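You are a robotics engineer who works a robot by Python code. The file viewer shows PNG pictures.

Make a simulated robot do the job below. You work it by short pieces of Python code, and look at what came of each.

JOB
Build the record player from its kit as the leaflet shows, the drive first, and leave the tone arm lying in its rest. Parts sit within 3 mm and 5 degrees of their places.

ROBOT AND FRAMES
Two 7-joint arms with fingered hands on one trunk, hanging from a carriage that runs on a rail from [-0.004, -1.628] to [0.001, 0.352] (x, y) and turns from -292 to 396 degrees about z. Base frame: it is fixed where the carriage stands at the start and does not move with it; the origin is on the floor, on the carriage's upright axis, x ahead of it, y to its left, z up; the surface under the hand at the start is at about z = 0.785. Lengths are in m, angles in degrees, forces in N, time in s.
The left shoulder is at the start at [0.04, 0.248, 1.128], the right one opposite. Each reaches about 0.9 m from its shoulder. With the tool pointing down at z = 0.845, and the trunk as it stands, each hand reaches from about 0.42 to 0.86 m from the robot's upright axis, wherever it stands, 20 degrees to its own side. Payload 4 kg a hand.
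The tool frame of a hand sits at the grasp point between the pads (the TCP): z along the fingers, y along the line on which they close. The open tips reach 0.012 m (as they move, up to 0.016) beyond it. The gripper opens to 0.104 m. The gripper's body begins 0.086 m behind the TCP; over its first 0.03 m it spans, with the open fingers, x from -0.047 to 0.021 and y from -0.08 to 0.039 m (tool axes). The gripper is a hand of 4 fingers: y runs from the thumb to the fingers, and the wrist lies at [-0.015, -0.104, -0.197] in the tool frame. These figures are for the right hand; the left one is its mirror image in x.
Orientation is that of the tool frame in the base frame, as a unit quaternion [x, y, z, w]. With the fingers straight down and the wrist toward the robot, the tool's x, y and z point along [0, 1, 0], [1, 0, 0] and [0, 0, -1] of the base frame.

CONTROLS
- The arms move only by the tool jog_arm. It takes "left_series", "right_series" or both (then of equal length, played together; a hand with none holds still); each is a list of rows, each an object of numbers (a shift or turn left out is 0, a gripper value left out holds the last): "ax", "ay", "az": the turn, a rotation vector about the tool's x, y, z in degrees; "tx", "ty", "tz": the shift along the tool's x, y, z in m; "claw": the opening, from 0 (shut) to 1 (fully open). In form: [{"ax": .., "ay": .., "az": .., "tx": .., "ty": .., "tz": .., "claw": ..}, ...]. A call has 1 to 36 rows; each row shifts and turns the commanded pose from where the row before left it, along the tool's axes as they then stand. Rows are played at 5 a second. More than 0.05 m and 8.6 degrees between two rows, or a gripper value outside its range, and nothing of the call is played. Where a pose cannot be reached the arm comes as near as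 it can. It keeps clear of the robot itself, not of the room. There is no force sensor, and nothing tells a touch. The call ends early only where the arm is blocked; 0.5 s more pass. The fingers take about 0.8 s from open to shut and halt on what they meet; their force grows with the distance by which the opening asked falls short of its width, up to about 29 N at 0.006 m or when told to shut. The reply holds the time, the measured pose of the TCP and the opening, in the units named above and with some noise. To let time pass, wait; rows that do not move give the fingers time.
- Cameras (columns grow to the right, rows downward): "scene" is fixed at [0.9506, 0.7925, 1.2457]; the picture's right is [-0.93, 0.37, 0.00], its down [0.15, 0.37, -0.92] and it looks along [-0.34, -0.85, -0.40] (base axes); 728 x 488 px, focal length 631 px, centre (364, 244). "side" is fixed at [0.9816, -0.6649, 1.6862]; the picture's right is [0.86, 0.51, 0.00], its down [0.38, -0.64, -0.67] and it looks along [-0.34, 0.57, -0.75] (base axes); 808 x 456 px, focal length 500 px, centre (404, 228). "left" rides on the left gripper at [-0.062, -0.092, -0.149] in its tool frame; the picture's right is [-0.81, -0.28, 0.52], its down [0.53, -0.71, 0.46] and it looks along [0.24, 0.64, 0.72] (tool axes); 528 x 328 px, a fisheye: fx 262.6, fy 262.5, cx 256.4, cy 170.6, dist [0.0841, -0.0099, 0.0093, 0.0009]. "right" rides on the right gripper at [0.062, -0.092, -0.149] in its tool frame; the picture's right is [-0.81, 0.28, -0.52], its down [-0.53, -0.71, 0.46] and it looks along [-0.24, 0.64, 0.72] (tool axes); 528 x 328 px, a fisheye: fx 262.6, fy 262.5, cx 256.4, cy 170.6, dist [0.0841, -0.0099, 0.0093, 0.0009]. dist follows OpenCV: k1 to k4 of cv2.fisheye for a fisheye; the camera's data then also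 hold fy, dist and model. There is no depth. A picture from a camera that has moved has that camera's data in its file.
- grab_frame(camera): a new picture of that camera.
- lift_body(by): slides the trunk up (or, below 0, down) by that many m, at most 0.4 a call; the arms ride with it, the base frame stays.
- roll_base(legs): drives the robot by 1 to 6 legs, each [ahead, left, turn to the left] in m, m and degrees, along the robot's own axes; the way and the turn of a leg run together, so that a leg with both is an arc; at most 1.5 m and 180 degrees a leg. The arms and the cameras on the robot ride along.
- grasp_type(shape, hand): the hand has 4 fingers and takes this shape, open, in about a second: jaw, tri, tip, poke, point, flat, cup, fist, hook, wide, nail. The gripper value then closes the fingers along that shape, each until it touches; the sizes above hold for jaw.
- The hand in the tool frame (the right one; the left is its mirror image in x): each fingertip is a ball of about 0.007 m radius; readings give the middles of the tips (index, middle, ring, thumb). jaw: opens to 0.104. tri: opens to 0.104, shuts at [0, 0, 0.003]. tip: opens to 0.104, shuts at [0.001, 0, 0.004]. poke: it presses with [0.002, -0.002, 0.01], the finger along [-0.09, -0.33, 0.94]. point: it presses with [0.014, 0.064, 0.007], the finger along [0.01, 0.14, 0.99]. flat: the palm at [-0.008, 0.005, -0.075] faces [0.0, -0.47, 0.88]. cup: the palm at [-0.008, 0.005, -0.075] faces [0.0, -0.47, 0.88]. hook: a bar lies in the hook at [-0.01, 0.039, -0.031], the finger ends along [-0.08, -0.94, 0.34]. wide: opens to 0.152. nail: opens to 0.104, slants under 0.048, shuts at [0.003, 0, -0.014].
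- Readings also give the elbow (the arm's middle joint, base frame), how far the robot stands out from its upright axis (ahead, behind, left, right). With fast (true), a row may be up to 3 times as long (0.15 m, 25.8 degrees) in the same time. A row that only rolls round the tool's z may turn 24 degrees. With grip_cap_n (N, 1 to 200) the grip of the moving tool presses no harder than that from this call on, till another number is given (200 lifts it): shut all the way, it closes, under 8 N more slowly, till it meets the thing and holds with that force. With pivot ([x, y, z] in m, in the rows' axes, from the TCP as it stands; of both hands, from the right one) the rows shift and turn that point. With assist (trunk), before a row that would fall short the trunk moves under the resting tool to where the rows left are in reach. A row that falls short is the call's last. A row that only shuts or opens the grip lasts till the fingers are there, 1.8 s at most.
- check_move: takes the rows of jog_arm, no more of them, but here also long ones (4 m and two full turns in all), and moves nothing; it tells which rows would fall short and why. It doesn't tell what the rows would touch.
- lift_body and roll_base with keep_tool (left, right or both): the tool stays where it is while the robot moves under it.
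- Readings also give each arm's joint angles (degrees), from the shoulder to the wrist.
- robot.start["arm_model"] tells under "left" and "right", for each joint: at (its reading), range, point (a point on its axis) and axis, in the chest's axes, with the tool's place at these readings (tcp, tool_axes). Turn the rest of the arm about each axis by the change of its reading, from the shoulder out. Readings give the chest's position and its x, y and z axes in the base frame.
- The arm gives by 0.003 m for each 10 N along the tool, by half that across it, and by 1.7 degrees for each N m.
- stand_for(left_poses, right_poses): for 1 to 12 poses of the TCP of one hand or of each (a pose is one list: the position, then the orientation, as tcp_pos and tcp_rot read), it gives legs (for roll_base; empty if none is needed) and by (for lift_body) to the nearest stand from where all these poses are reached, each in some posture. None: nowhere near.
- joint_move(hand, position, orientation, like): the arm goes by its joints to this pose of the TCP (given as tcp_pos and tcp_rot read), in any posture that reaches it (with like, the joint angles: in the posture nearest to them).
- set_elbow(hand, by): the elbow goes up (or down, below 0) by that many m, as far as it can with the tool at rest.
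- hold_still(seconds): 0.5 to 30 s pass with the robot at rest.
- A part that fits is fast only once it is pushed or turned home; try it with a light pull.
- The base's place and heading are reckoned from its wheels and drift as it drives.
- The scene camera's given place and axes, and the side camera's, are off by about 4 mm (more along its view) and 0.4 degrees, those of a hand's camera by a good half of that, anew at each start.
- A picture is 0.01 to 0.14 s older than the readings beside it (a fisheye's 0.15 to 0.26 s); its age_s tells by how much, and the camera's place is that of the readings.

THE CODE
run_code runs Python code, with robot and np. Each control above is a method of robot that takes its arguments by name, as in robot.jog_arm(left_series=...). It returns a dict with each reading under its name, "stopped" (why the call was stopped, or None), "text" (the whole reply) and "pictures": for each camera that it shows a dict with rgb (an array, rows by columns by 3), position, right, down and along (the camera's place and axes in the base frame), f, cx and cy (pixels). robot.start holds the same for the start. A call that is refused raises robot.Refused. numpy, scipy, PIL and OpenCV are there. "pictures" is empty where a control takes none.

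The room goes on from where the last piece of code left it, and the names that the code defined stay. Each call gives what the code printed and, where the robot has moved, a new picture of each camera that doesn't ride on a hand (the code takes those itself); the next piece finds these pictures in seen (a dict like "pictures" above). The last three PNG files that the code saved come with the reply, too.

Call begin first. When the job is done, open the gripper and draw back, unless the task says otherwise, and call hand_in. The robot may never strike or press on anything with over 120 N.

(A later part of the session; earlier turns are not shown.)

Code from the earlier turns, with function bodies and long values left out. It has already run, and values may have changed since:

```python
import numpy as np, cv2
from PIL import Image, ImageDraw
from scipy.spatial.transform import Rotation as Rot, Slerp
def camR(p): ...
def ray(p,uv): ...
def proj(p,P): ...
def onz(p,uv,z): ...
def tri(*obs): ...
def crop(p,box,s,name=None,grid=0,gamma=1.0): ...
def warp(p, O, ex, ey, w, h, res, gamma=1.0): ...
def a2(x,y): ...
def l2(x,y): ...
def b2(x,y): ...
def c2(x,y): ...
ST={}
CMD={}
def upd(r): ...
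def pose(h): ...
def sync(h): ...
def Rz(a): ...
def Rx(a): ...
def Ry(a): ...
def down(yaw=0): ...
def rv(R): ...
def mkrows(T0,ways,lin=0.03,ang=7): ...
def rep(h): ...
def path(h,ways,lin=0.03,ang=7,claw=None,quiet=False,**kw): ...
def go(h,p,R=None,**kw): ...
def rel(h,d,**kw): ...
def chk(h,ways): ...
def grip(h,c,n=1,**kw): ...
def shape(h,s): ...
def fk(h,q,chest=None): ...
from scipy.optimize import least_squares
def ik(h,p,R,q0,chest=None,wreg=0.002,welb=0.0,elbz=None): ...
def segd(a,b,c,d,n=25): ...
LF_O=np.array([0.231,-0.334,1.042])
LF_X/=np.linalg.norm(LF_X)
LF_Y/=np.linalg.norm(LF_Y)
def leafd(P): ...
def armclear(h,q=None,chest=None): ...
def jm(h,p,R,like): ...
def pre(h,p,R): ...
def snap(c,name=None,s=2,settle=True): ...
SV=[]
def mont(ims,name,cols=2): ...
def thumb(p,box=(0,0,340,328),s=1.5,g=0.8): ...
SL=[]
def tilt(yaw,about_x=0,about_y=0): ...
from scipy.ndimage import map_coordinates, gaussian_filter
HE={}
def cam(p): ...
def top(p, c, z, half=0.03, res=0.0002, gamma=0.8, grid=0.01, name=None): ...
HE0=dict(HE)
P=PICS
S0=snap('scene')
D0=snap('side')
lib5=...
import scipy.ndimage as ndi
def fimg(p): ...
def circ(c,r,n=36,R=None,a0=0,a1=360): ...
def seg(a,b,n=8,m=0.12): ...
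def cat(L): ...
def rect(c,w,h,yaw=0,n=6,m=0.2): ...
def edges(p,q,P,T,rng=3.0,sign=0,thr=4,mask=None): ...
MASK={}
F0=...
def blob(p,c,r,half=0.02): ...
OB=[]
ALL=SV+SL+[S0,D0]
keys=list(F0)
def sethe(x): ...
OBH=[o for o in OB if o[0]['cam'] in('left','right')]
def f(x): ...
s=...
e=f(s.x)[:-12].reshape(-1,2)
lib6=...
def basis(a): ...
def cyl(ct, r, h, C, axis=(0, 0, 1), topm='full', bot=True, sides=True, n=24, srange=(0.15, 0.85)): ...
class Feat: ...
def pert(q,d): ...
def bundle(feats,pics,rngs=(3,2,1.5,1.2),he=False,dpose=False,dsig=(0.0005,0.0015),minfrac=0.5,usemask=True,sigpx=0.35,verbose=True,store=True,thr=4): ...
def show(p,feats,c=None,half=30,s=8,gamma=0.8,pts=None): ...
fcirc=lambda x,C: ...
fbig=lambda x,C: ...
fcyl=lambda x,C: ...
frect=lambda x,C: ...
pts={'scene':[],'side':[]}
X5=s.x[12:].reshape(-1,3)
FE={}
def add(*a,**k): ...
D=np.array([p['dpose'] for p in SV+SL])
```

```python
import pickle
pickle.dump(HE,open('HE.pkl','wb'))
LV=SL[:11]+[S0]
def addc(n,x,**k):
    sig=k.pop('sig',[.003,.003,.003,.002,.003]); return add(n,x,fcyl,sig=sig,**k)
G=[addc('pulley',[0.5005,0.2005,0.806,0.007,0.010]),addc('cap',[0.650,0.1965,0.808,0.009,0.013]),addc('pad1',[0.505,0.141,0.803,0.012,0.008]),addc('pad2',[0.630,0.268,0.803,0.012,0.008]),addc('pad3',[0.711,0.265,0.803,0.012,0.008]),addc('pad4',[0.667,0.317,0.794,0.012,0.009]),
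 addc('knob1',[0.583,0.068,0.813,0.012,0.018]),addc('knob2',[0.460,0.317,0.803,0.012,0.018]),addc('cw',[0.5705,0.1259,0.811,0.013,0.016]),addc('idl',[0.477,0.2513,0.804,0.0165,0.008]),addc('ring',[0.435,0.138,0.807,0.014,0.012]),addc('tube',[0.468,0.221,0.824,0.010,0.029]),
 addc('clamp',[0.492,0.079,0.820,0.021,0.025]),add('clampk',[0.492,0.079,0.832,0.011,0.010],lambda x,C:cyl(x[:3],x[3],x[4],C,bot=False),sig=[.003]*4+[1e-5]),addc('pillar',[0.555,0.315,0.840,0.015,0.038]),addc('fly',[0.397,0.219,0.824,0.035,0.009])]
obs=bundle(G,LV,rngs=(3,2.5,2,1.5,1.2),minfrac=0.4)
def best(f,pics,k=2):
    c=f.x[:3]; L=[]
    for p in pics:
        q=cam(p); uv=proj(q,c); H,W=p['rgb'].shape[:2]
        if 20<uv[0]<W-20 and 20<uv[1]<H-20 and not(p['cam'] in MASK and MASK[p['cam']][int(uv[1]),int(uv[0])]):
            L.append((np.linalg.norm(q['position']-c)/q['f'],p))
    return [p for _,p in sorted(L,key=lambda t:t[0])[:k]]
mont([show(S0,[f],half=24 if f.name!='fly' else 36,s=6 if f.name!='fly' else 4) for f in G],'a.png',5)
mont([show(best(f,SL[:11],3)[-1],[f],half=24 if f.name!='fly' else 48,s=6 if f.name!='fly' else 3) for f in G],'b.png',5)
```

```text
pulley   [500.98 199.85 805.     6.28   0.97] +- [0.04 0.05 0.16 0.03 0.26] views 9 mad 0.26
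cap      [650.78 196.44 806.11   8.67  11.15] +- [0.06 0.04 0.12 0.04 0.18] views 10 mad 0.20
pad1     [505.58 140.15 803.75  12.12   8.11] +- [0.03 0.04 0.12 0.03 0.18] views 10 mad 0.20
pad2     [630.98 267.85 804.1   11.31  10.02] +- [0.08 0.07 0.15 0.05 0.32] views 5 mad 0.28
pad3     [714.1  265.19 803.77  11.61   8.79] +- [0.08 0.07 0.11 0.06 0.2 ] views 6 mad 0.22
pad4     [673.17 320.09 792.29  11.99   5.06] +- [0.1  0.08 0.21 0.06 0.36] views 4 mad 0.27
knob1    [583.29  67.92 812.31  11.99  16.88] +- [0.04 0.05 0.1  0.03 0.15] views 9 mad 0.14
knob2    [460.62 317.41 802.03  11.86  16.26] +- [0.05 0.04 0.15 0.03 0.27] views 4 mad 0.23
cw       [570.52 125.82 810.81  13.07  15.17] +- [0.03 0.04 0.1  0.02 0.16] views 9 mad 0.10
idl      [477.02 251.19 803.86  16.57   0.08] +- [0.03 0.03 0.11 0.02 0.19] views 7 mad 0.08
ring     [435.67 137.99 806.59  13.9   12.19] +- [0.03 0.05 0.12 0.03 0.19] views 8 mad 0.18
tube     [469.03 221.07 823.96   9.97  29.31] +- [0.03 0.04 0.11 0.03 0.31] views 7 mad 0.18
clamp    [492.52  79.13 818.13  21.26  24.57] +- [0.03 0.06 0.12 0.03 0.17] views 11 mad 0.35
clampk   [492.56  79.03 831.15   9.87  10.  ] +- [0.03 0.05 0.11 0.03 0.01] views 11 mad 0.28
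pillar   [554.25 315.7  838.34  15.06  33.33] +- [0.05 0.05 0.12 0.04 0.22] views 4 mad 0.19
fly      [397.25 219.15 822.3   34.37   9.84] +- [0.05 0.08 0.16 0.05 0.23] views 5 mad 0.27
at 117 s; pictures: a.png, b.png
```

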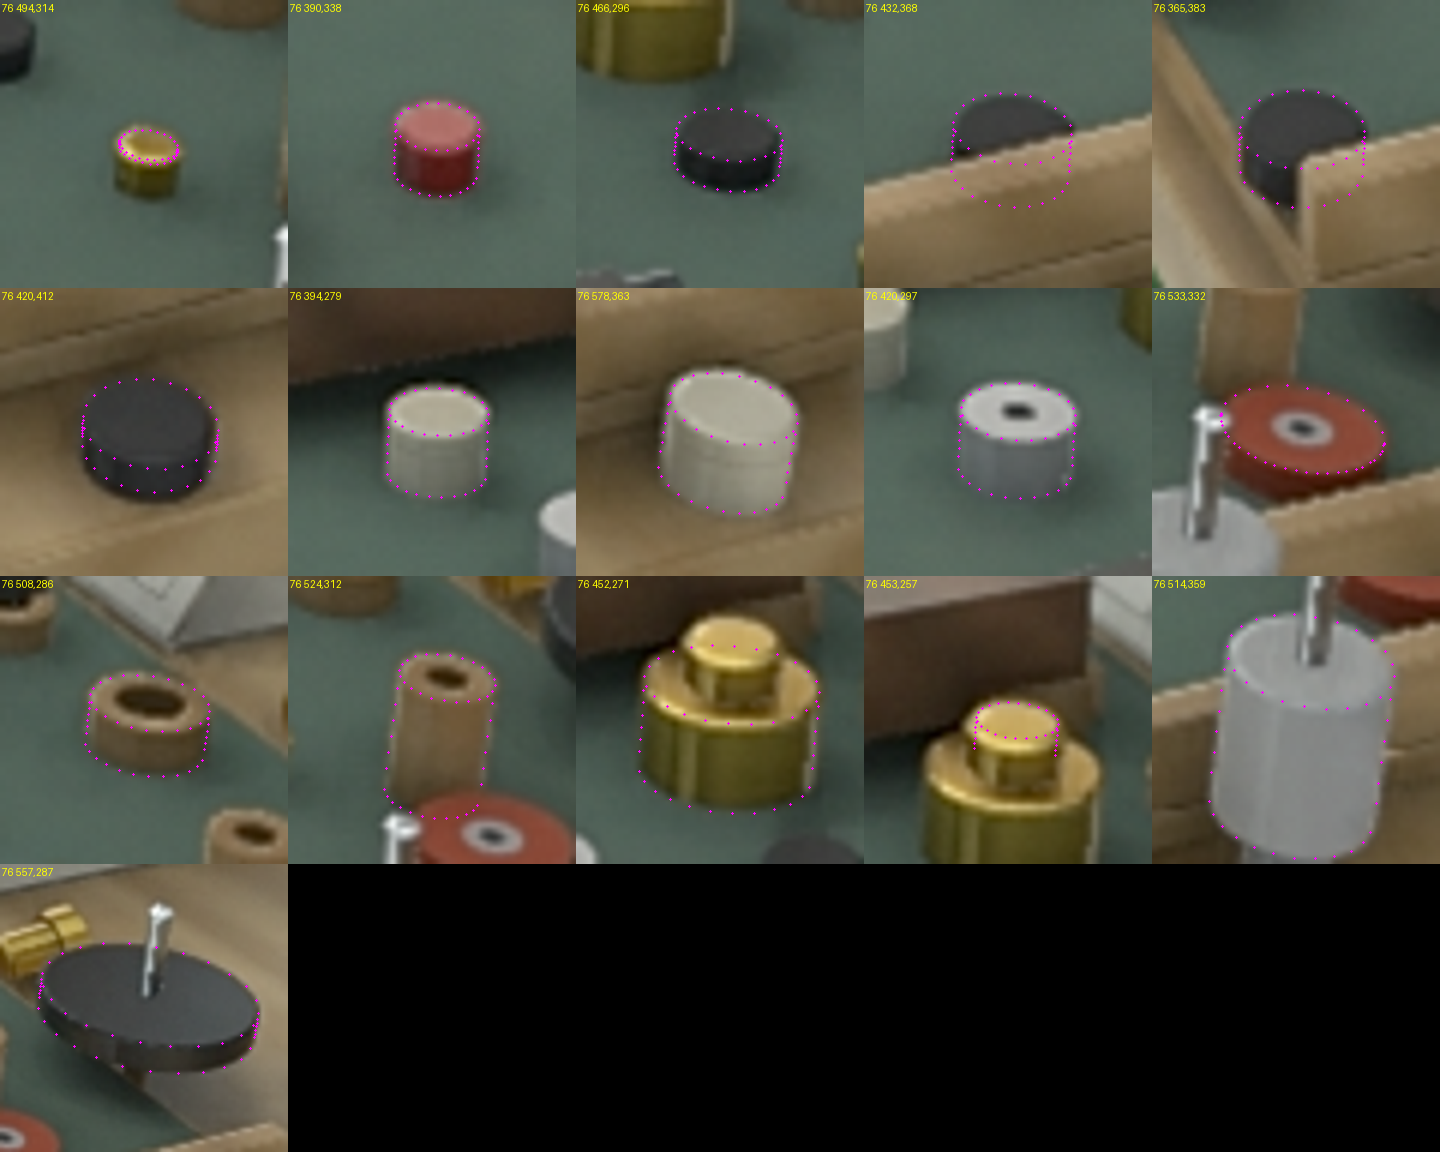

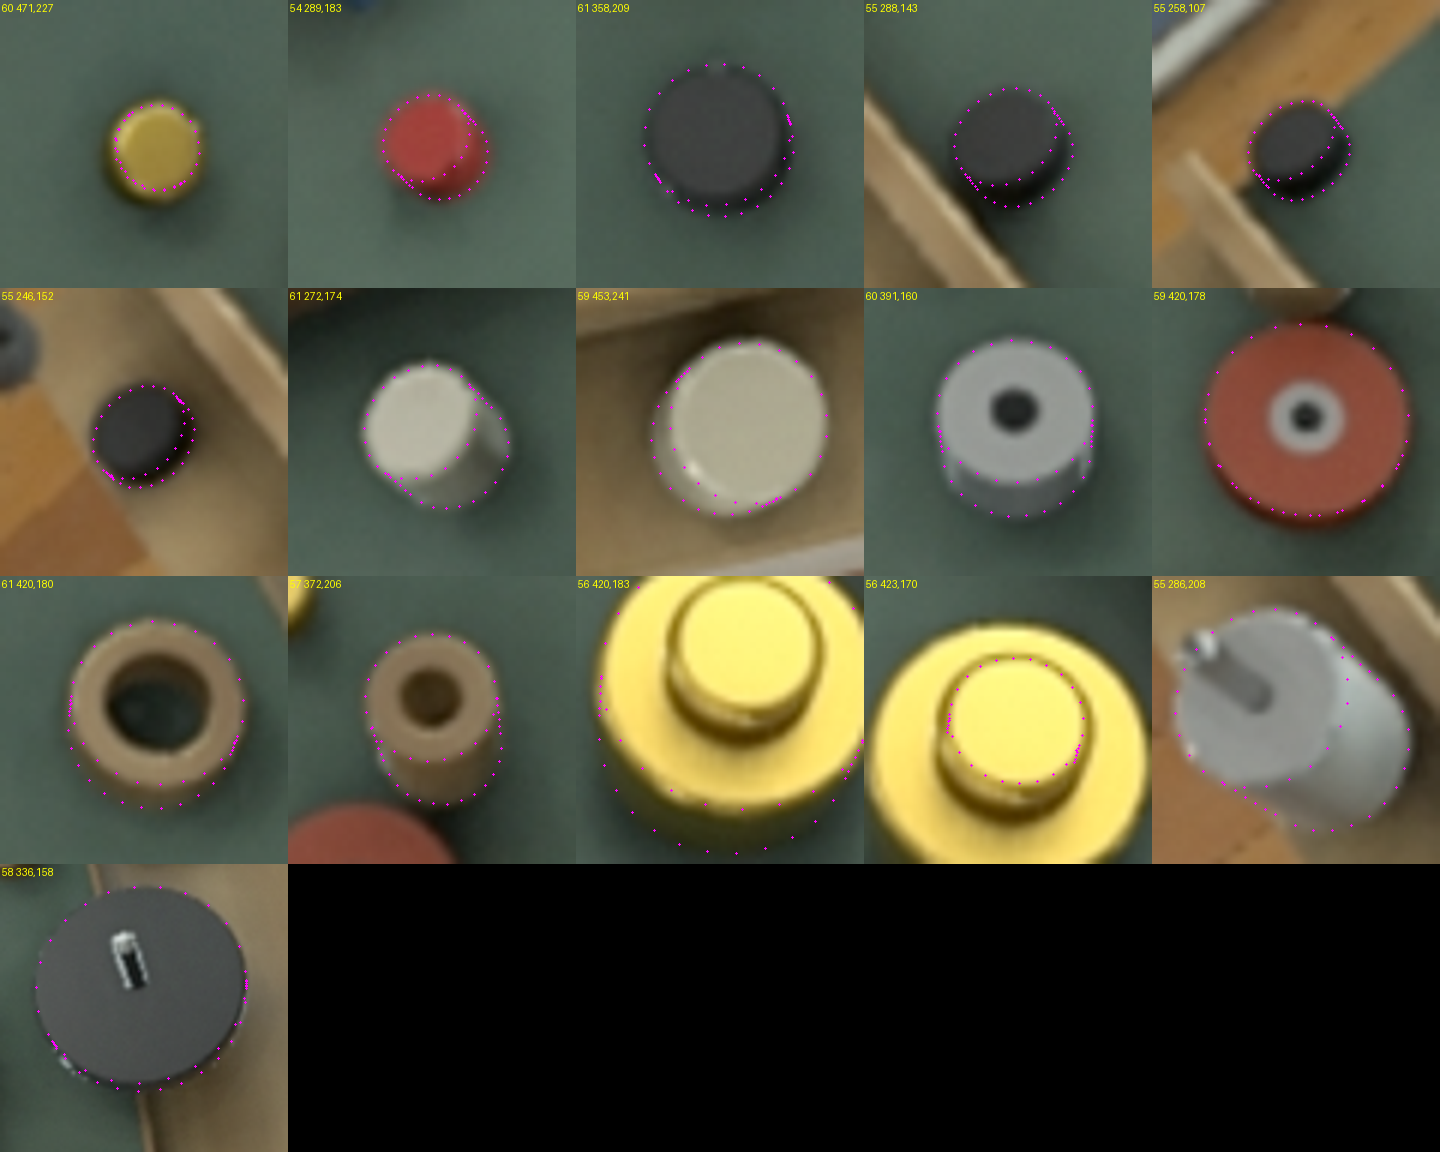

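```python
go('left',[0.62,0.33,0.97],down(-37))
ims=[]; TIPS={}
def handpic(p,h='left'):
    q=cam(p); c=proj(q,CMD[h][0]); 
    im=crop(p,(c[0]-70,c[1]-130,c[0]+110,c[1]+30),2,gamma=0.7); d=ImageDraw.Draw(im)
    for t in [[0,0,0]]+ST[h+'_fingertips']:
        u=proj(q,CMD[h][0]+CMD[h][1]@np.array(t)); X,Y=(u[0]-int(c[0]-70)+.5)*2,(u[1]-int(c[1]-130)+.5)*2
        d.ellipse([X-2,Y-2,X+2,Y+2],fill=(255,0,0))
    return im
for sh in('jaw','tri','tip','nail'):
    shape('left',sh)
    for c in(0.5,0.35,0.25,0.15):
        grip('left',c); TIPS[sh,c]=(ST['left_width'],ST['left_fingertips'])
        if c in(0.5,0.25,0.15): ims.append(handpic(snap('scene')))
    grip('left',1)
mont(ims,'a.png',3)
```

```text
left p [0.6205 0.3289 0.9685] err mm [ 0.5 -1.1 -1.5] rot [ 0.1  0.1 -0. ] w 0.1037 elb [0.2166, 0.5202, 1.2207] J [80.2, 61.9, -89.3, 86.2, 96.3, -46.1, -17.2] chz 1.2502
left jaw 0.1037 [[-0.0057, 0.0582, 0.0023], [0.0111, 0.0592, 0.0032], [0.0278, 0.0595, 0.0001], [0.0005, -0.0592, 0.0019]] None
left width 0.0505 tips [[-0.006, 0.0318, 0.0037], [0.0111, 0.0318, 0.0038], [0.0273, 0.0339, 0.0007], [0.0002, -0.0334, 0.0028]] None
left width 0.0322 tips [[-0.0055, 0.0209, 0.0034], [0.0109, 0.0243, 0.0032], [0.0266, 0.0254, 0.0002], [0.0003, -0.0185, 0.002]] None
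left width 0.0255 tips [[-0.0062, 0.0197, 0.0044], [0.0114, 0.0201, 0.0042], [0.0264, 0.0203, -0.0004], [0.0002, -0.0197, 0.0037]] None
left width 0.0147 tips [[-0.0061, 0.0143, 0.004], [0.0115, 0.0148, 0.0037], [0.0267, 0.016, -0.0004], [0.0001, -0.0142, 0.0034]] None
left width 0.1029 tips [[-0.0061, 0.0571, 0.0027], [0.011, 0.0588, 0.004], [0.0282, 0.06, 0.0005], [-0.0003, -0.0603, 0.002]] None
left tri 0.1029 [[-0.0078, 0.0575, 0.0022], [0.0094, 0.0594, 0.0037], [0.0243, -0.0066, -0.0499], [-0.0003, -0.0603, 0.002]] None
left width 0.0498 tips [[-0.0094, 0.0332, 0.0043], [0.0096, 0.0321, 0.0037], [0.0252, -0.0071, -0.0546], [0.0003, -0.0331, 0.0025]] None
left width 0.0342 tips [[-0.0079, 0.022, 0.0039], [0.0095, 0.0223, 0.0028], [0.0244, -0.0074, -0.0555], [-0.0009, -0.021, 0.0019]] None
left width 0.022 tips [[-0.0084, 0.0139, 0.0026], [0.0088, 0.0146, 0.002], [0.0252, -0.007, -0.0569], [-0.0001, -0.0086, -0.0005]] None
left width 0.0154 tips [[-0.0082, 0.013, 0.003], [0.0088, 0.0129, 0.0025], [0.0246, -0.0063, -0.0561], [-0.0006, -0.0085, 0.0018]] None
left width 0.097 tips [[-0.0089, 0.0564, 0.0043], [0.0073, 0.059, 0.0036], [0.0249, -0.007, -0.0554], [-0.0009, -0.0589, 0.0014]] None
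left tip 0.0973 [[-0.0013, 0.0574, 0.0029], [0.0088, -0.0032, -0.045], [0.0249, -0.007, -0.0554], [-0.0009, -0.0589, 0.0014]] None
left width 0.0499 tips [[0.0, 0.0316, 0.0046], [0.0085, -0.0046, -0.0475], [0.0249, -0.007, -0.0554], [-0.0008, -0.0336, 0.0029]] None
left width 0.0312 tips [[-0.0008, 0.0167, 0.002], [0.0086, -0.0043, -0.0479], [0.0252, -0.0075, -0.0559], [0.0002, -0.0164, 0.0007]] None
left width 0.0241 tips [[0.0002, 0.0202, 0.0037], [0.0095, -0.004, -0.0472], [0.0252, -0.0075, -0.0559], [-0.0004, -0.02, 0.0036]] None
left width 0.0165 tips [[0.0, 0.0146, 0.0034], [0.0091, -0.0027, -0.0469], [0.0252, -0.0075, -0.0559], [-0.0004, -0.0152, 0.0028]] None
left width 0.0984 tips [[0.0, 0.059, 0.0014], [0.0094, -0.0041, -0.0476], [0.0252, -0.0075, -0.0559], [-0.0002, -0.0596, 0.0022]] None
left nail 0.0984 [[0.0, 0.059, 0.0014], [0.0094, -0.0041, -0.0476], [0.0252, -0.0075, -0.0559], [-0.0002, -0.0596, 0.0022]] None
left width 0.0525 tips [[-0.0004, 0.0329, -0.0097], [0.0094, -0.0041, -0.0476], [0.0251, -0.0071, -0.0553], [-0.0006, -0.034, -0.012]] None
left width 0.036 tips [[-0.0022, 0.0249, -0.0143], [0.0094, -0.0041, -0.0476], [0.0251, -0.0071, -0.0553], [-0.0011, -0.0256, -0.0158]] None
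left width 0.0256 tips [[-0.0023, 0.02, -0.014], [0.0094, -0.0041, -0.0476], [0.0251, -0.0071, -0.0553], [-0.0025, -0.0209, -0.015]] None
left width 0.0154 tips [[-0.0029, 0.0151, -0.0143], [0.0094, -0.0041, -0.0476], [0.0251, -0.0071, -0.0553], [-0.0029, -0.0156, -0.0153]] None
left width 0.104 tips [[0.0001, 0.0584, 0.0019], [0.0094, -0.0041, -0.0476], [0.0251, -0.0071, -0.0553], [-0.0004, -0.0585, 0.0023]] None
at 153 s; pictures: scene, side, a.png
```

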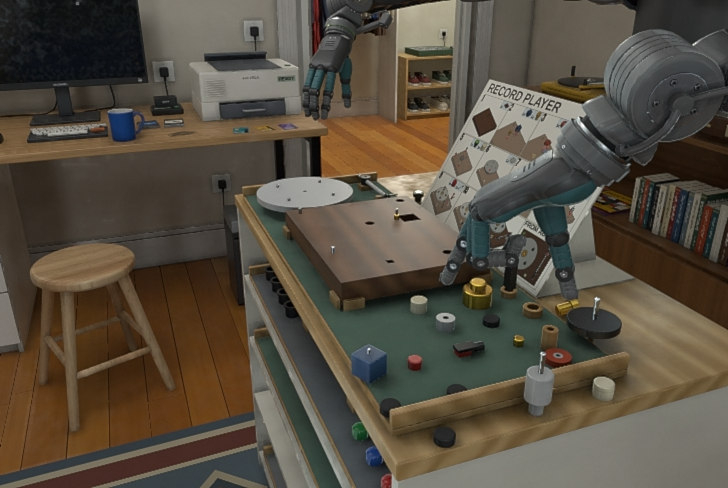

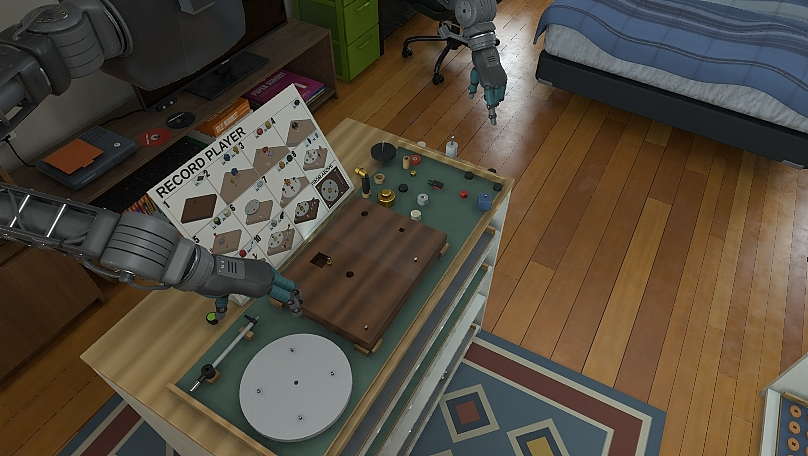

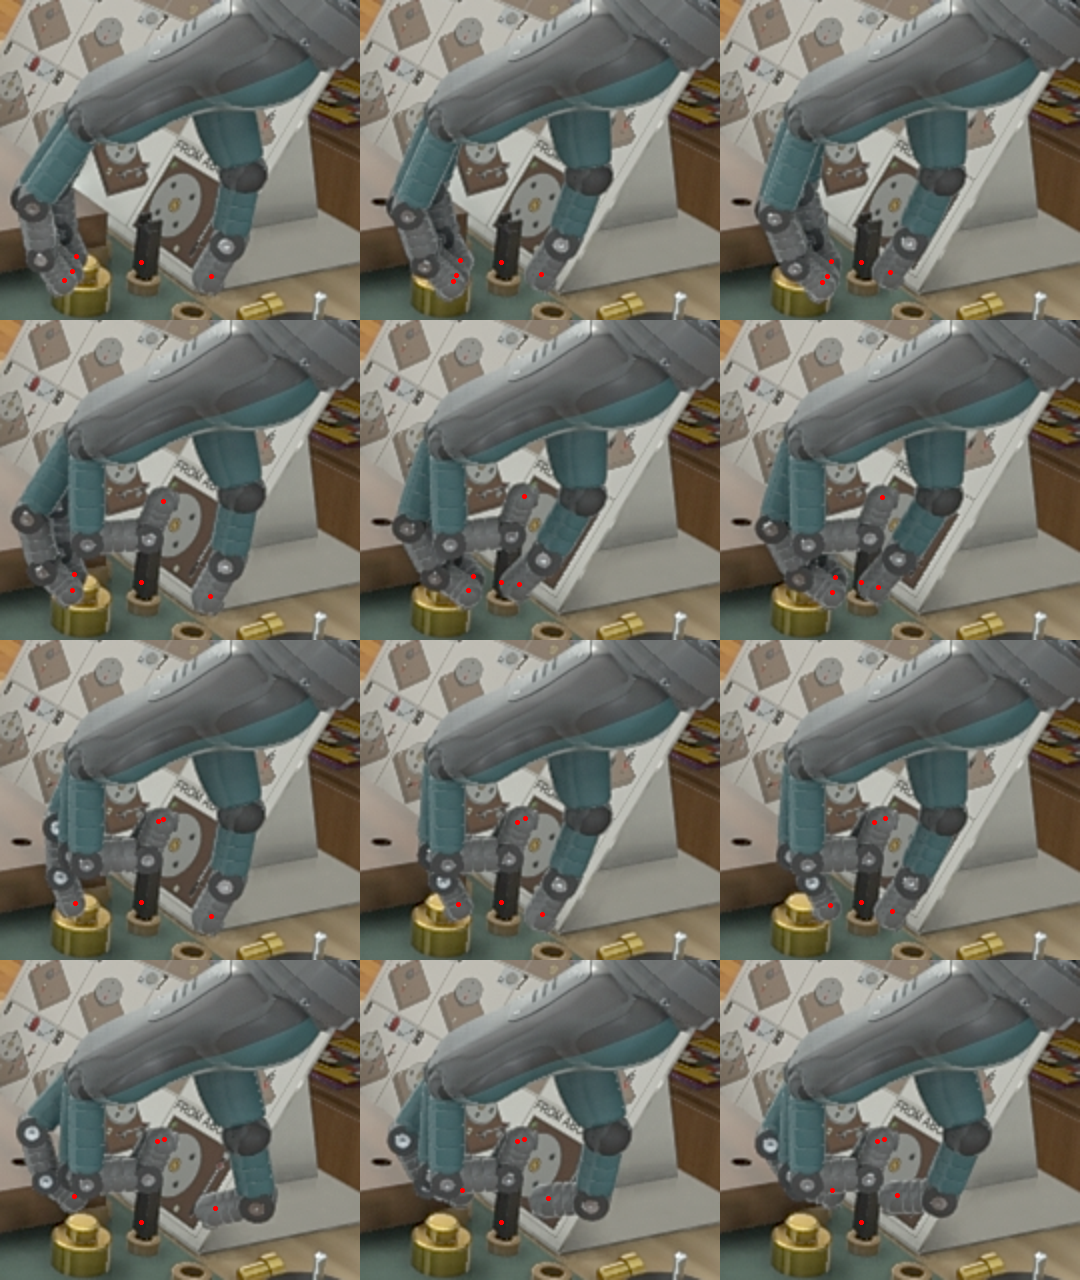

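```python
lib7=r'''
def box(ct,w,d,h,R,C,n=6,m=0.15,keep=None):
    # visible edges of a box whose top centre is ct; R its axes
    ct=np.asarray(ct,float); c0=ct-R[:,2]*h/2; hs=np.array([w,d,h])/2; l=R.T@(C-c0); L=[]
    for ax in range(3):
        a,b=[(1,2),(0,2),(0,1)][ax]
        for sa in(1,-1):
            for sb in(1,-1):
                if sa*l[a]>hs[a] or sb*l[b]>hs[b]:
                    p0=np.zeros(3); p0[a]=sa*hs[a]; p0[b]=sb*hs[b]; p1=p0.copy(); p0[ax]=-hs[ax]; p1[ax]=hs[ax]
                    L.append(seg(c0+R@p0,c0+R@p1,n,m))
    return cat(L)
def boxfeat(name,x,**k):
    x0=np.array(x,float)
    def fn(x,C):
        R=Rz(np.degrees(x[5])); R0=Rz(np.degrees(x0[5]))
        Cv=x[:3]+R@(R0.T@(C-x0[:3]))
        P0,T0=box(x0[:3],x0[3],x0[3],x0[4],R0,C)
        l=(P0-x0[:3])@R0*np.array([x[3]/x0[3],x[3]/x0[3],x[4]/x0[4]])
        return x[:3]+l@R.T,(T0@R0)@R.T
    return Feat(name,x,fn,**k)
'''
open('lib7.py','w').write(lib7); exec(lib7)
fm=boxfeat('motor',[0.711,0.1915,0.826,0.032,0.030,np.radians(24)],sig=[.003]*5+[.1])
bundle([fm],[P[i] for i in(53,54,55,56,59,60)]+[S0,D0],rngs=(3,2.5,2,1.5,1.2),minfrac=0.4); print(np.degrees(fm.x[5]))
fb=Feat('post',[0.5093,-0.1788,0.8465,0.005,0.008],fcyl,sig=[.002]*5)
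fp=Feat('postpin',[0.5093,-0.1788,0.857,0.002,0.010],lambda x,C:cyl(x[:3],x[3],x[4],C,topm='far',bot=False),sig=[.002]*4+[1e-5])
k1=Feat('kpin1',[0.6655,-0.0795,0.850,0.003,0.011],lambda x,C:cyl(x[:3],x[3],x[4],C,topm='far'),sig=[.003]*5)
k2=Feat('kpin2',[0.666,-0.2715,0.850,0.003,0.011],lambda x,C:cyl(x[:3],x[3],x[4],C,topm='far'),sig=[.003]*5)
bundle([fb,fp,k1,k2],ALL,rngs=(3,2.5,2,1.5,1.2),minfrac=0.5)
mont([show(p,[fm],half=30,s=6) for p in(P[53],P[54],P[60],S0)]+[show(p,[fb,fp],half=20,s=9) for p in(P[45],P[73],P[69],S0)]+[show(p,[k],half=15,s=12) for p,k in((P[44],k1),(S0,k1),(P[44],k2),(P[46],k2))],'a.png',4)
mont([top(P[i],(0.4857,-0.1787),0.8385,0.03,0.00015,gamma=0.45) for i in(38,39,45,42,66,72)],'b.png',3)
```

```text
motor    [709.82 190.38 823.78  30.94  28.16 445.83] +- [0.07 0.05 0.11 0.08 0.18 3.43] views 7 mad 0.29
25.544168455171906
post     [ 510.39 -178.87  847.04    4.78    8.44] +- [0.02 0.01 0.08 0.02 0.12] views 29 mad 0.23
postpin  [ 510.27 -178.68  855.33    2.28   10.  ] +- [0.04 0.05 0.18 0.03 0.01] views 28 mad 0.33
kpin1    [664.98 -79.4  849.27   2.33  10.6 ] +- [0.11 0.09 0.17 0.09 0.28] views 22 mad 0.27
kpin2    [ 664.1  -271.37  849.29    2.53   10.38] +- [0.09 0.07 0.16 0.07 0.24] views 23 mad 0.16
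at 153 s; pictures: a.png, b.png
```

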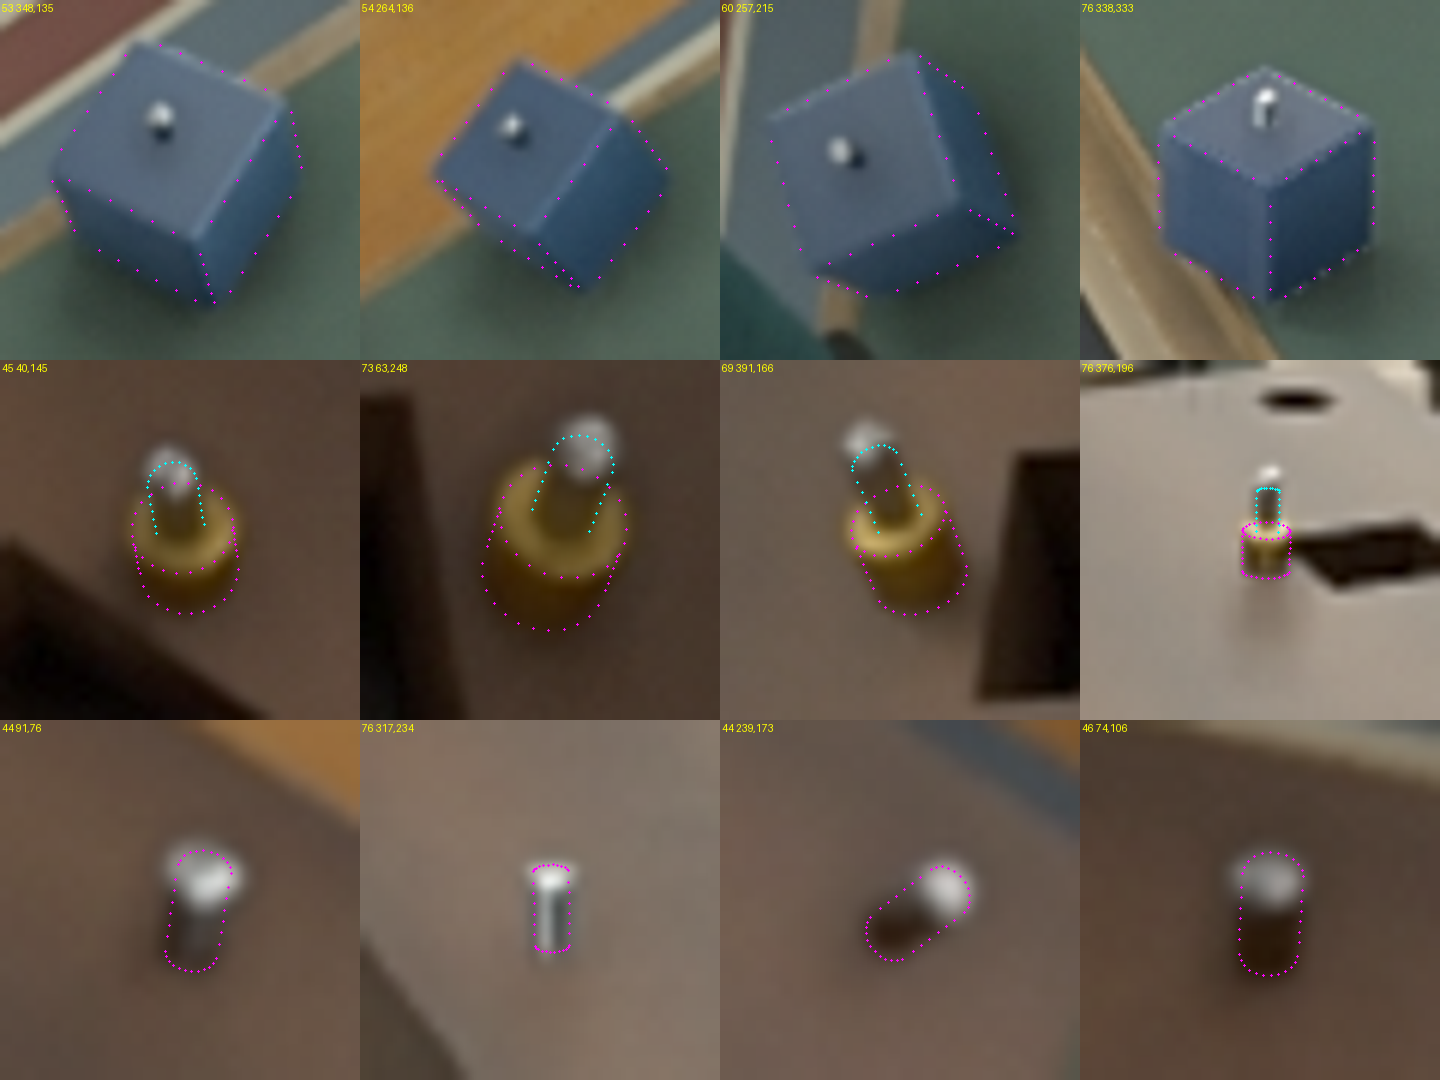

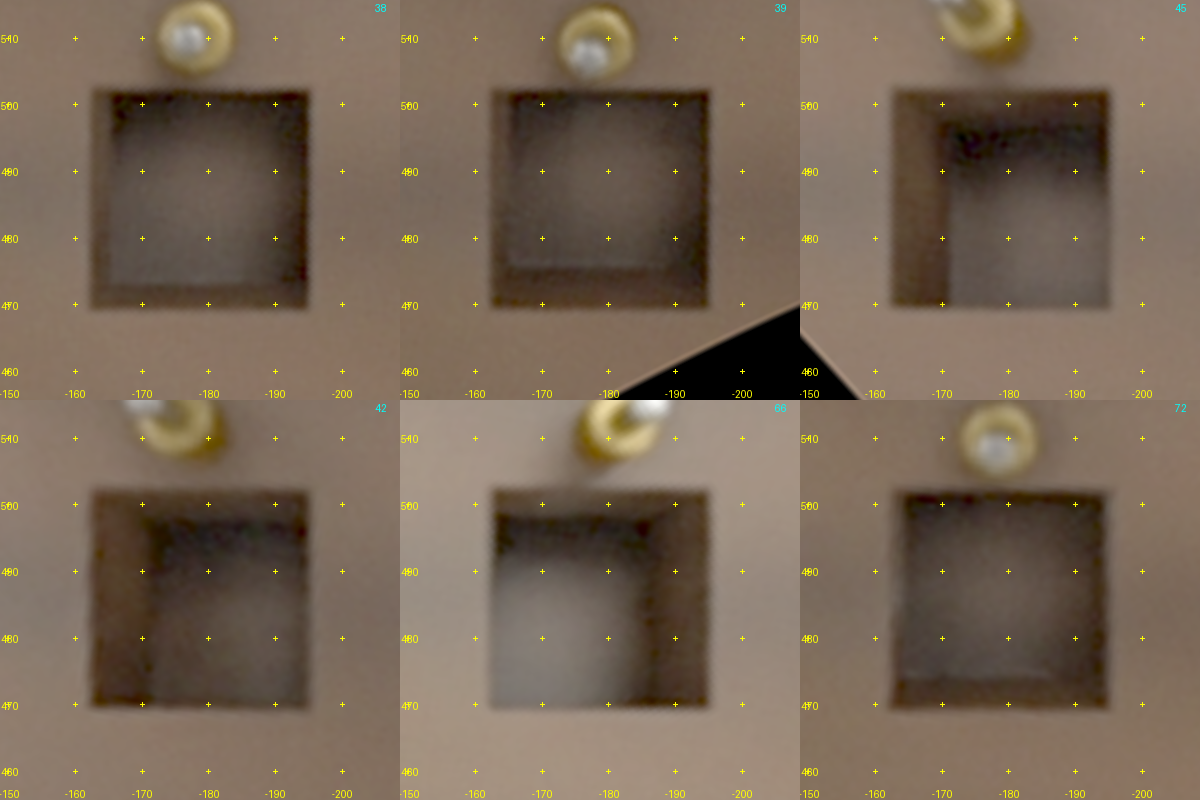

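```python
lib8=r'''
def spheres(h,p,R,pts=None,sh='tri',w=0.03):
    sx=1 if h=='right' else -1; L=[]
    def ln(a,b,r,n=4):
        for t in np.linspace(0,1,n): L.append(list(np.array(a)*(1-t)+np.array(b)*t)+[r])
    if sh=='fist':
        ln([0.0,0.01,-0.04],[-0.025,0.01,-0.04],0.032,2); ln([0.005,-0.03,-0.05],[0,-0.04,-0.09],0.02,2)
    else:
        xs={'tri':[0.009,-0.009],'tip':[0.0],'jaw':[0.006,-0.011,-0.028]}[sh]; y=w/2+0.007
        for x in xs:
            ln([x,y,0.0035],[x,y+0.012,-0.010],0.008,3); ln([x,y+0.012,-0.010],[x,y*0.8+0.026,-0.036],0.0095,3); ln([x,y*0.8+0.026,-0.036],[x,0.025,-0.08],0.01,4)
        ln([0,-y,0.003],[0,-y-0.010,-0.015],0.008,3); ln([0,-y-0.010,-0.015],[0,-y*0.4-0.033,-0.05],0.011,3); ln([0,-y*0.4-0.033,-0.05],[0,-0.04,-0.085],0.016,3)
        if sh!='jaw': ln([-0.025,0.025,-0.03],[-0.025,0.0,-0.03],0.011,3)
    for x in(0.003,-0.027): ln([x,0.015,-0.09],[x,-0.07,-0.14],0.025,4)
    ln([-0.015,-0.07,-0.15],[-0.015,-0.104,-0.197],0.05,2); L.append([0.062,-0.095,-0.155,0.03])
    L=np.array(L); L[:,0]*=sx; S=np.c_[p+L[:,:3]@R.T,L[:,3]]
    if pts is not None:
        t=np.linspace(0,1,8)[:,None]
        S=np.r_[S,np.c_[pts[5]+t*(pts[3]-pts[5]),np.full(8,0.055)],np.c_[pts[3]+t*(pts[1]-pts[3]),np.full(8,0.065)]]
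    return S
OBST={}
def clear(S,other=None,skip=()):
    X=S[:,:3]; r=S[:,3]; out={}
    Q=X-LF_O; u=np.clip(Q@LF_X,-0.005,0.432); v=np.clip(Q@LF_Y,0,0.3); out['leaf']=(np.linalg.norm(Q-u[:,None]*LF_X-v[:,None]*LF_Y,axis=1)-r).min()
    def bx(lo,hi): return (np.linalg.norm(X-np.clip(X,lo,hi),axis=1)-r).min()
    out['table']=bx([0.1,-0.6,0],[0.75,0.34,0.7855]); out['mat']=bx([0.403,-0.54,0],[0.725,0.297,0.7955]); out['plinth']=bx([0.4375,-0.294,0],[0.688,0.026,0.8385])
    out['rail']=min(bx([0.403,0.287,0],[0.727,0.297,0.812]),bx([0.403,-0.545,0],[0.727,-0.535,0.812]))
    for k,(x,y,rr,z0,z1) in OBST.items():
        out[k]=(np.hypot(np.clip(np.hypot(X[:,0]-x,X[:,1]-y)-rr,0,None),X[:,2]-np.clip(X[:,2],z0,z1))-r).min()
    if other is not None: out['other']=(np.linalg.norm(X[:,None]-other[None,:,:3],axis=2)-r[:,None]-other[None,:,3]).min()
    return {k:v for k,v in out.items() if k not in skip}
def oth(h): return 'right' if h=='left' else 'left'
def cursph(h):
    sh=ST[h+'_shape']; sh=sh if sh in('fist','tri','tip') else 'jaw'
    return spheres(h,*CMD[h],fk(h,ST[h+'_joint angles'])[2],sh,ST[h+'_width'])
def pre(h,p,R,w=None,sh=None,q0=None,other=True,k=4,quiet=False):
    s=ik(h,np.array(p),R,ST[h+'_joint angles'] if q0 is None else q0)
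    sh=sh or ST[h+'_shape']; sh=sh if sh in('fist','tri','tip') else 'jaw'
    c=clear(spheres(h,np.array(p),R,s[3],sh,ST[h+'_width'] if w is None else w),(cursph(oth(h)) if other is True else other) if other is not False else None)
    if not quiet: print('pre',h,np.round(s[0]),'err %.4f %.1f'%(s[1],s[2]),'|',', '.join('%s %.0f'%(a,b*1000) for a,b in sorted(c.items(),key=lambda t:t[1])[:k]))
    return s,c
def opening(h,w,**kw): return grip(h,min(1,(w+0.0008)/0.104),n=4,**kw)
'''
open('lib8.py','w').write(lib8); exec(lib8)
OBST.update(motor=(0.7098,0.1904,0.022,0.79,0.831),pulley=(0.501,0.1999,0.007,0.79,0.8055),cap=(0.6508,0.1964,0.009,0.79,0.8065),pad1=(0.5056,0.1402,0.012,0.79,0.8037),pad2=(0.631,0.2679,0.012,0.79,0.8037),pad3=(0.7141,0.2652,0.012,0.79,0.8037),pad4=(0.673,0.320,0.012,0.78,0.7937),
 knob1=(0.5833,0.0679,0.012,0.79,0.8125),knob2=(0.4606,0.3174,0.012,0.78,0.8025),cw=(0.5705,0.1258,0.013,0.79,0.811),idler=(0.477,0.2512,0.0165,0.79,0.804),ring=(0.4357,0.138,0.014,0.79,0.807),tube=(0.469,0.2211,0.010,0.79,0.824),clamp=(0.4925,0.0791,0.021,0.79,0.831),
 pillar=(0.5543,0.3157,0.015,0.78,0.8385),pillarpin=(0.5543,0.3157,0.003,0.78,0.866),fly=(0.3973,0.2192,0.0345,0.812,0.8225),flypin=(0.3973,0.2192,0.004,0.78,0.853),rest=(0.435,0.079,0.012,0.79,0.857),bearing=(0.378,0.146,0.016,0.78,0.81),head=(0.573,0.193,0.02,0.79,0.807),
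 post=(0.5104,-0.1788,0.005,0.83,0.859),kpin1=(0.665,-0.0794,0.003,0.83,0.85),kpin2=(0.6641,-0.2714,0.003,0.83,0.85),platter=(0.6118,-0.4224,0.1,0.81,0.834),lamp=(0.3643,-0.3959,0.011,0.78,0.817),arm=(0.453,-0.485,0.015,0.78,0.825))
yw=25.5-90
shape('left','tri'); opening('left',0.046,grip_cap_n=6)
shape('right','fist')
s1,_=pre('left',[0.7098,0.1904,0.8225],down(yw)); pre('left',[0.4857,-0.1787,0.85],down(-90),w=0.032)
chk('left',[([0.7098,0.1904,0.87],down(yw)),([0.7098,0.1904,0.8225],down(yw)),([0.7098,0.1904,0.90],down(yw)),([0.4857,-0.1787,0.90],down(-90)),([0.4857,-0.1787,0.845],down(-90))]);
```

```text
left tri 0.0987 [[-0.008, 0.0581, 0.0029], [0.0084, 0.0518, 0.0038], [0.0251, -0.0071, -0.0553], [-0.0004, -0.0585, 0.0023]] None
left width 0.0463 tips [[-0.0093, 0.0297, 0.0041], [0.0097, 0.0309, 0.0047], [0.0251, -0.0071, -0.0553], [0.0004, -0.0315, 0.0024]] None
right fist 0.0 [[0.0075, -0.0038, -0.0544], [-0.0089, -0.0085, -0.0516], [-0.0253, -0.0101, -0.059], [0.0317, 0.0309, -0.0207]] None
pre left [ 68.  10. -74.  13. 112. -59. -79.] err 0.0004 0.2 | motor 0, mat 16, table 26, pad3 34
pre left [ 70.   2. -95.  67.  92. -44. -32.] err 0.0000 0.0 | plinth 0, post 10, mat 43, table 53
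every row is in reach
left fingertips at the last pose, as now bent (base frame): [[0.476, -0.21, 0.841], [0.494, -0.211, 0.841], [0.51, -0.173, 0.9], [0.485, -0.149, 0.842]]
at 158 s; pictures: scene, side
```

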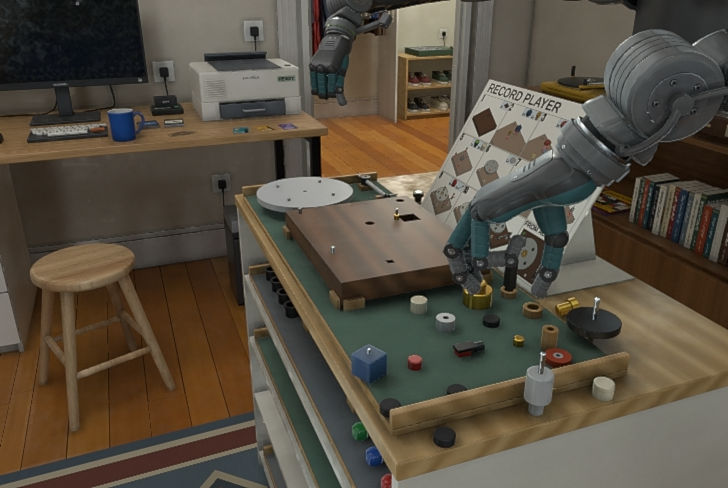

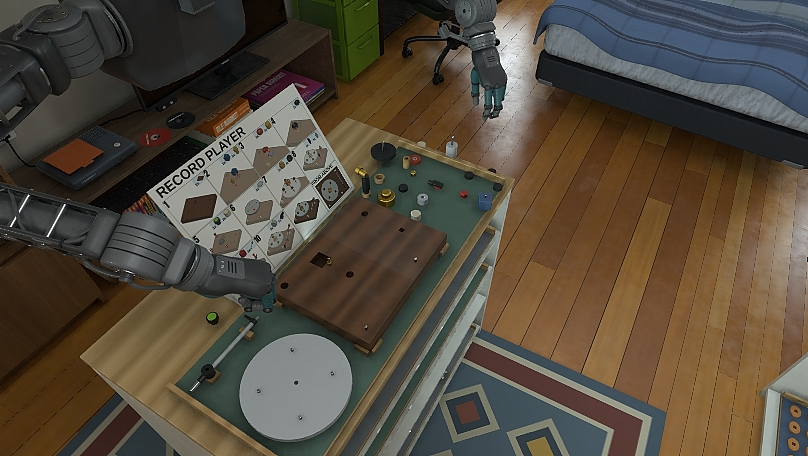

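```python
yw=25.5
pre('left',[0.7098,0.1904,0.8235],down(yw))
path('left',[([0.7098,0.1904,0.90],down(yw)),([0.7098,0.1904,0.85],None,0.02)])
pl=snap('left'); ps=snap('scene')
def tipsov(p,h,half=50,s=6,feats=(),c=None):
    pts=[CMD[h][0]+CMD[h][1]@np.array(t) for t in [[0,0,0]]+ST[h+'_fingertips']]
    return show(p,list(feats),c=CMD[h][0] if c is None else c,half=half,s=s,pts=pts)
mont([tipsov(pl,'left',70,5,[fm]),tipsov(ps,'left',70,5,[fm])],'a.png')
```

```text
pre left [ 70.  22. -94.  59.  41. -59.  81.] err 0.0000 0.0 | motor 0, mat 17, cap 23, table 27
left p [0.7098 0.19   0.8501] err mm [ 0.  -0.4  0.1] rot [ 0.1  0.1 -0.3] w 0.0468 elb [0.3359, 0.3517, 1.1655] J [74.9, 23.9, -98.1, 62.5, 44.9, -60.7, 82.3] chz 1.2502
at 161 s; pictures: scene, side, a.png
```

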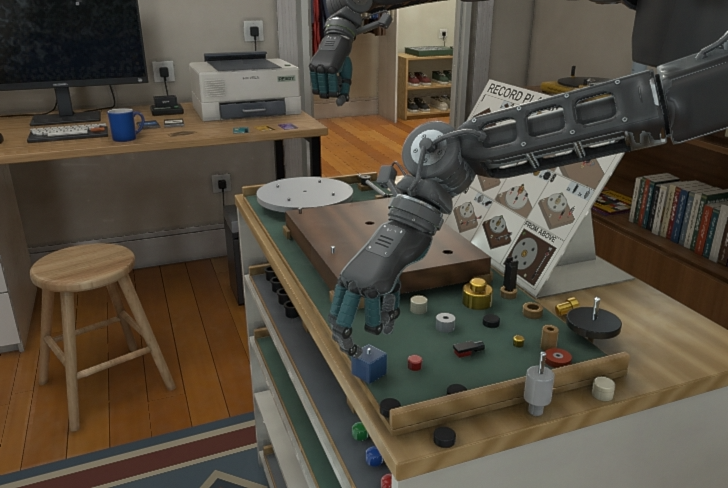

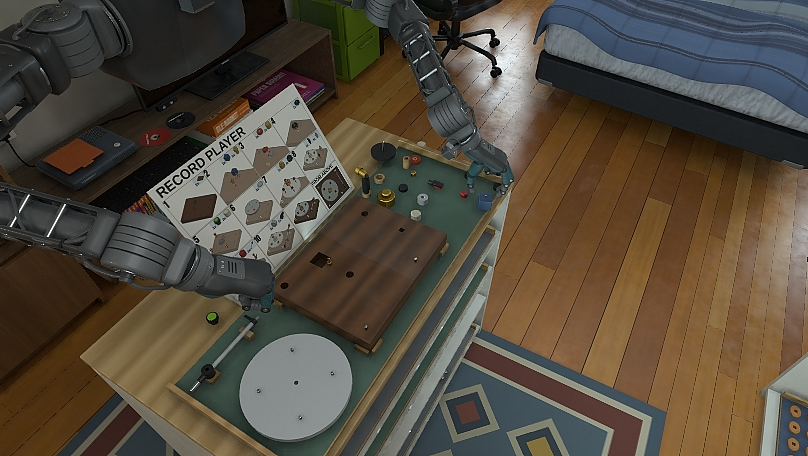

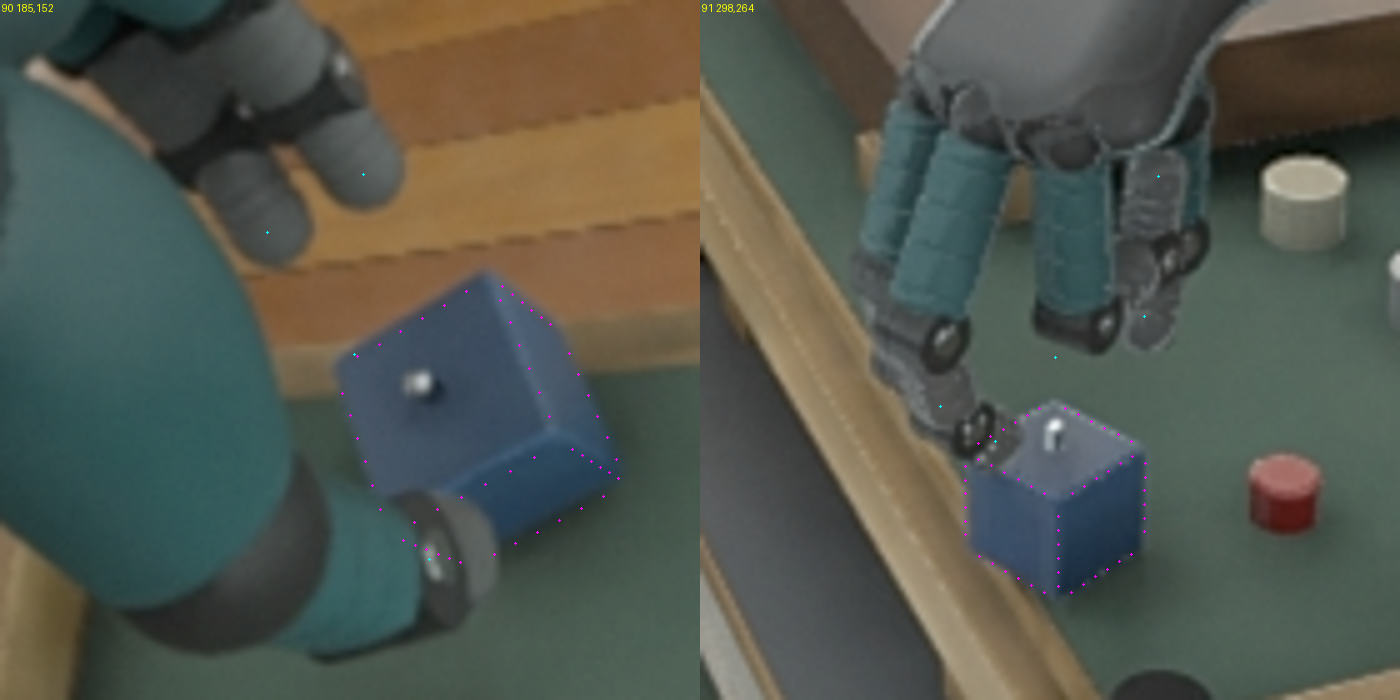

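```python
go('left',[0.7098,0.1904,0.8238],lin=0.01)
p0=snap('left')
grip('left',0,n=3,grip_cap_n=5)
p1=snap('left')
grip('left',0,n=3,grip_cap_n=14)
p2=snap('left')
rel('left',[0,0,0.03],lin=0.008)
p3=snap('left')
mont([show(p,[fm],c=p['cmd']['left'][0],half=55,s=4) for p in(p0,p1,p2,p3)]+[tipsov(snap('scene'),'left',55,4)],'a.png',3)
print(ST['left_width'],ST['left_fingertips'])
```

```text
left p [0.7094 0.1893 0.8238] err mm [-0.4 -1.1  0. ] rot [ 0.1  0.1 -0.3] w 0.0468 elb [0.3357, 0.3428, 1.1504] J [72.3, 21.8, -98.2, 58.4, 43.5, -58.0, 82.6] chz 1.2498
left width 0.0279 tips [[-0.0092, 0.0203, 0.0034], [0.0084, 0.0211, 0.0045], [0.0252, -0.0063, -0.0619], [-0.0002, -0.0226, 0.0021]] None
left width 0.0252 tips [[-0.0076, 0.0201, 0.0046], [0.0085, 0.0204, 0.0037], [0.0253, -0.0037, -0.067], [-0.0001, -0.0215, 0.0028]] None
left p [0.7103 0.1892 0.8541] err mm [ 0.5 -1.2  0.3] rot [ 0.1  0.1 -0.3] w 0.0248 elb [0.3374, 0.3547, 1.1652] J [74.5, 23.9, -96.7, 62.6, 44.3, -61.3, 81.8] chz 1.2497
0.0248 [[-0.0082, 0.0202, 0.0052], [0.0085, 0.0204, 0.0037], [0.0253, -0.0037, -0.067], [-0.0001, -0.0215, 0.0028]]
at 168 s; pictures: scene, side, a.png
```

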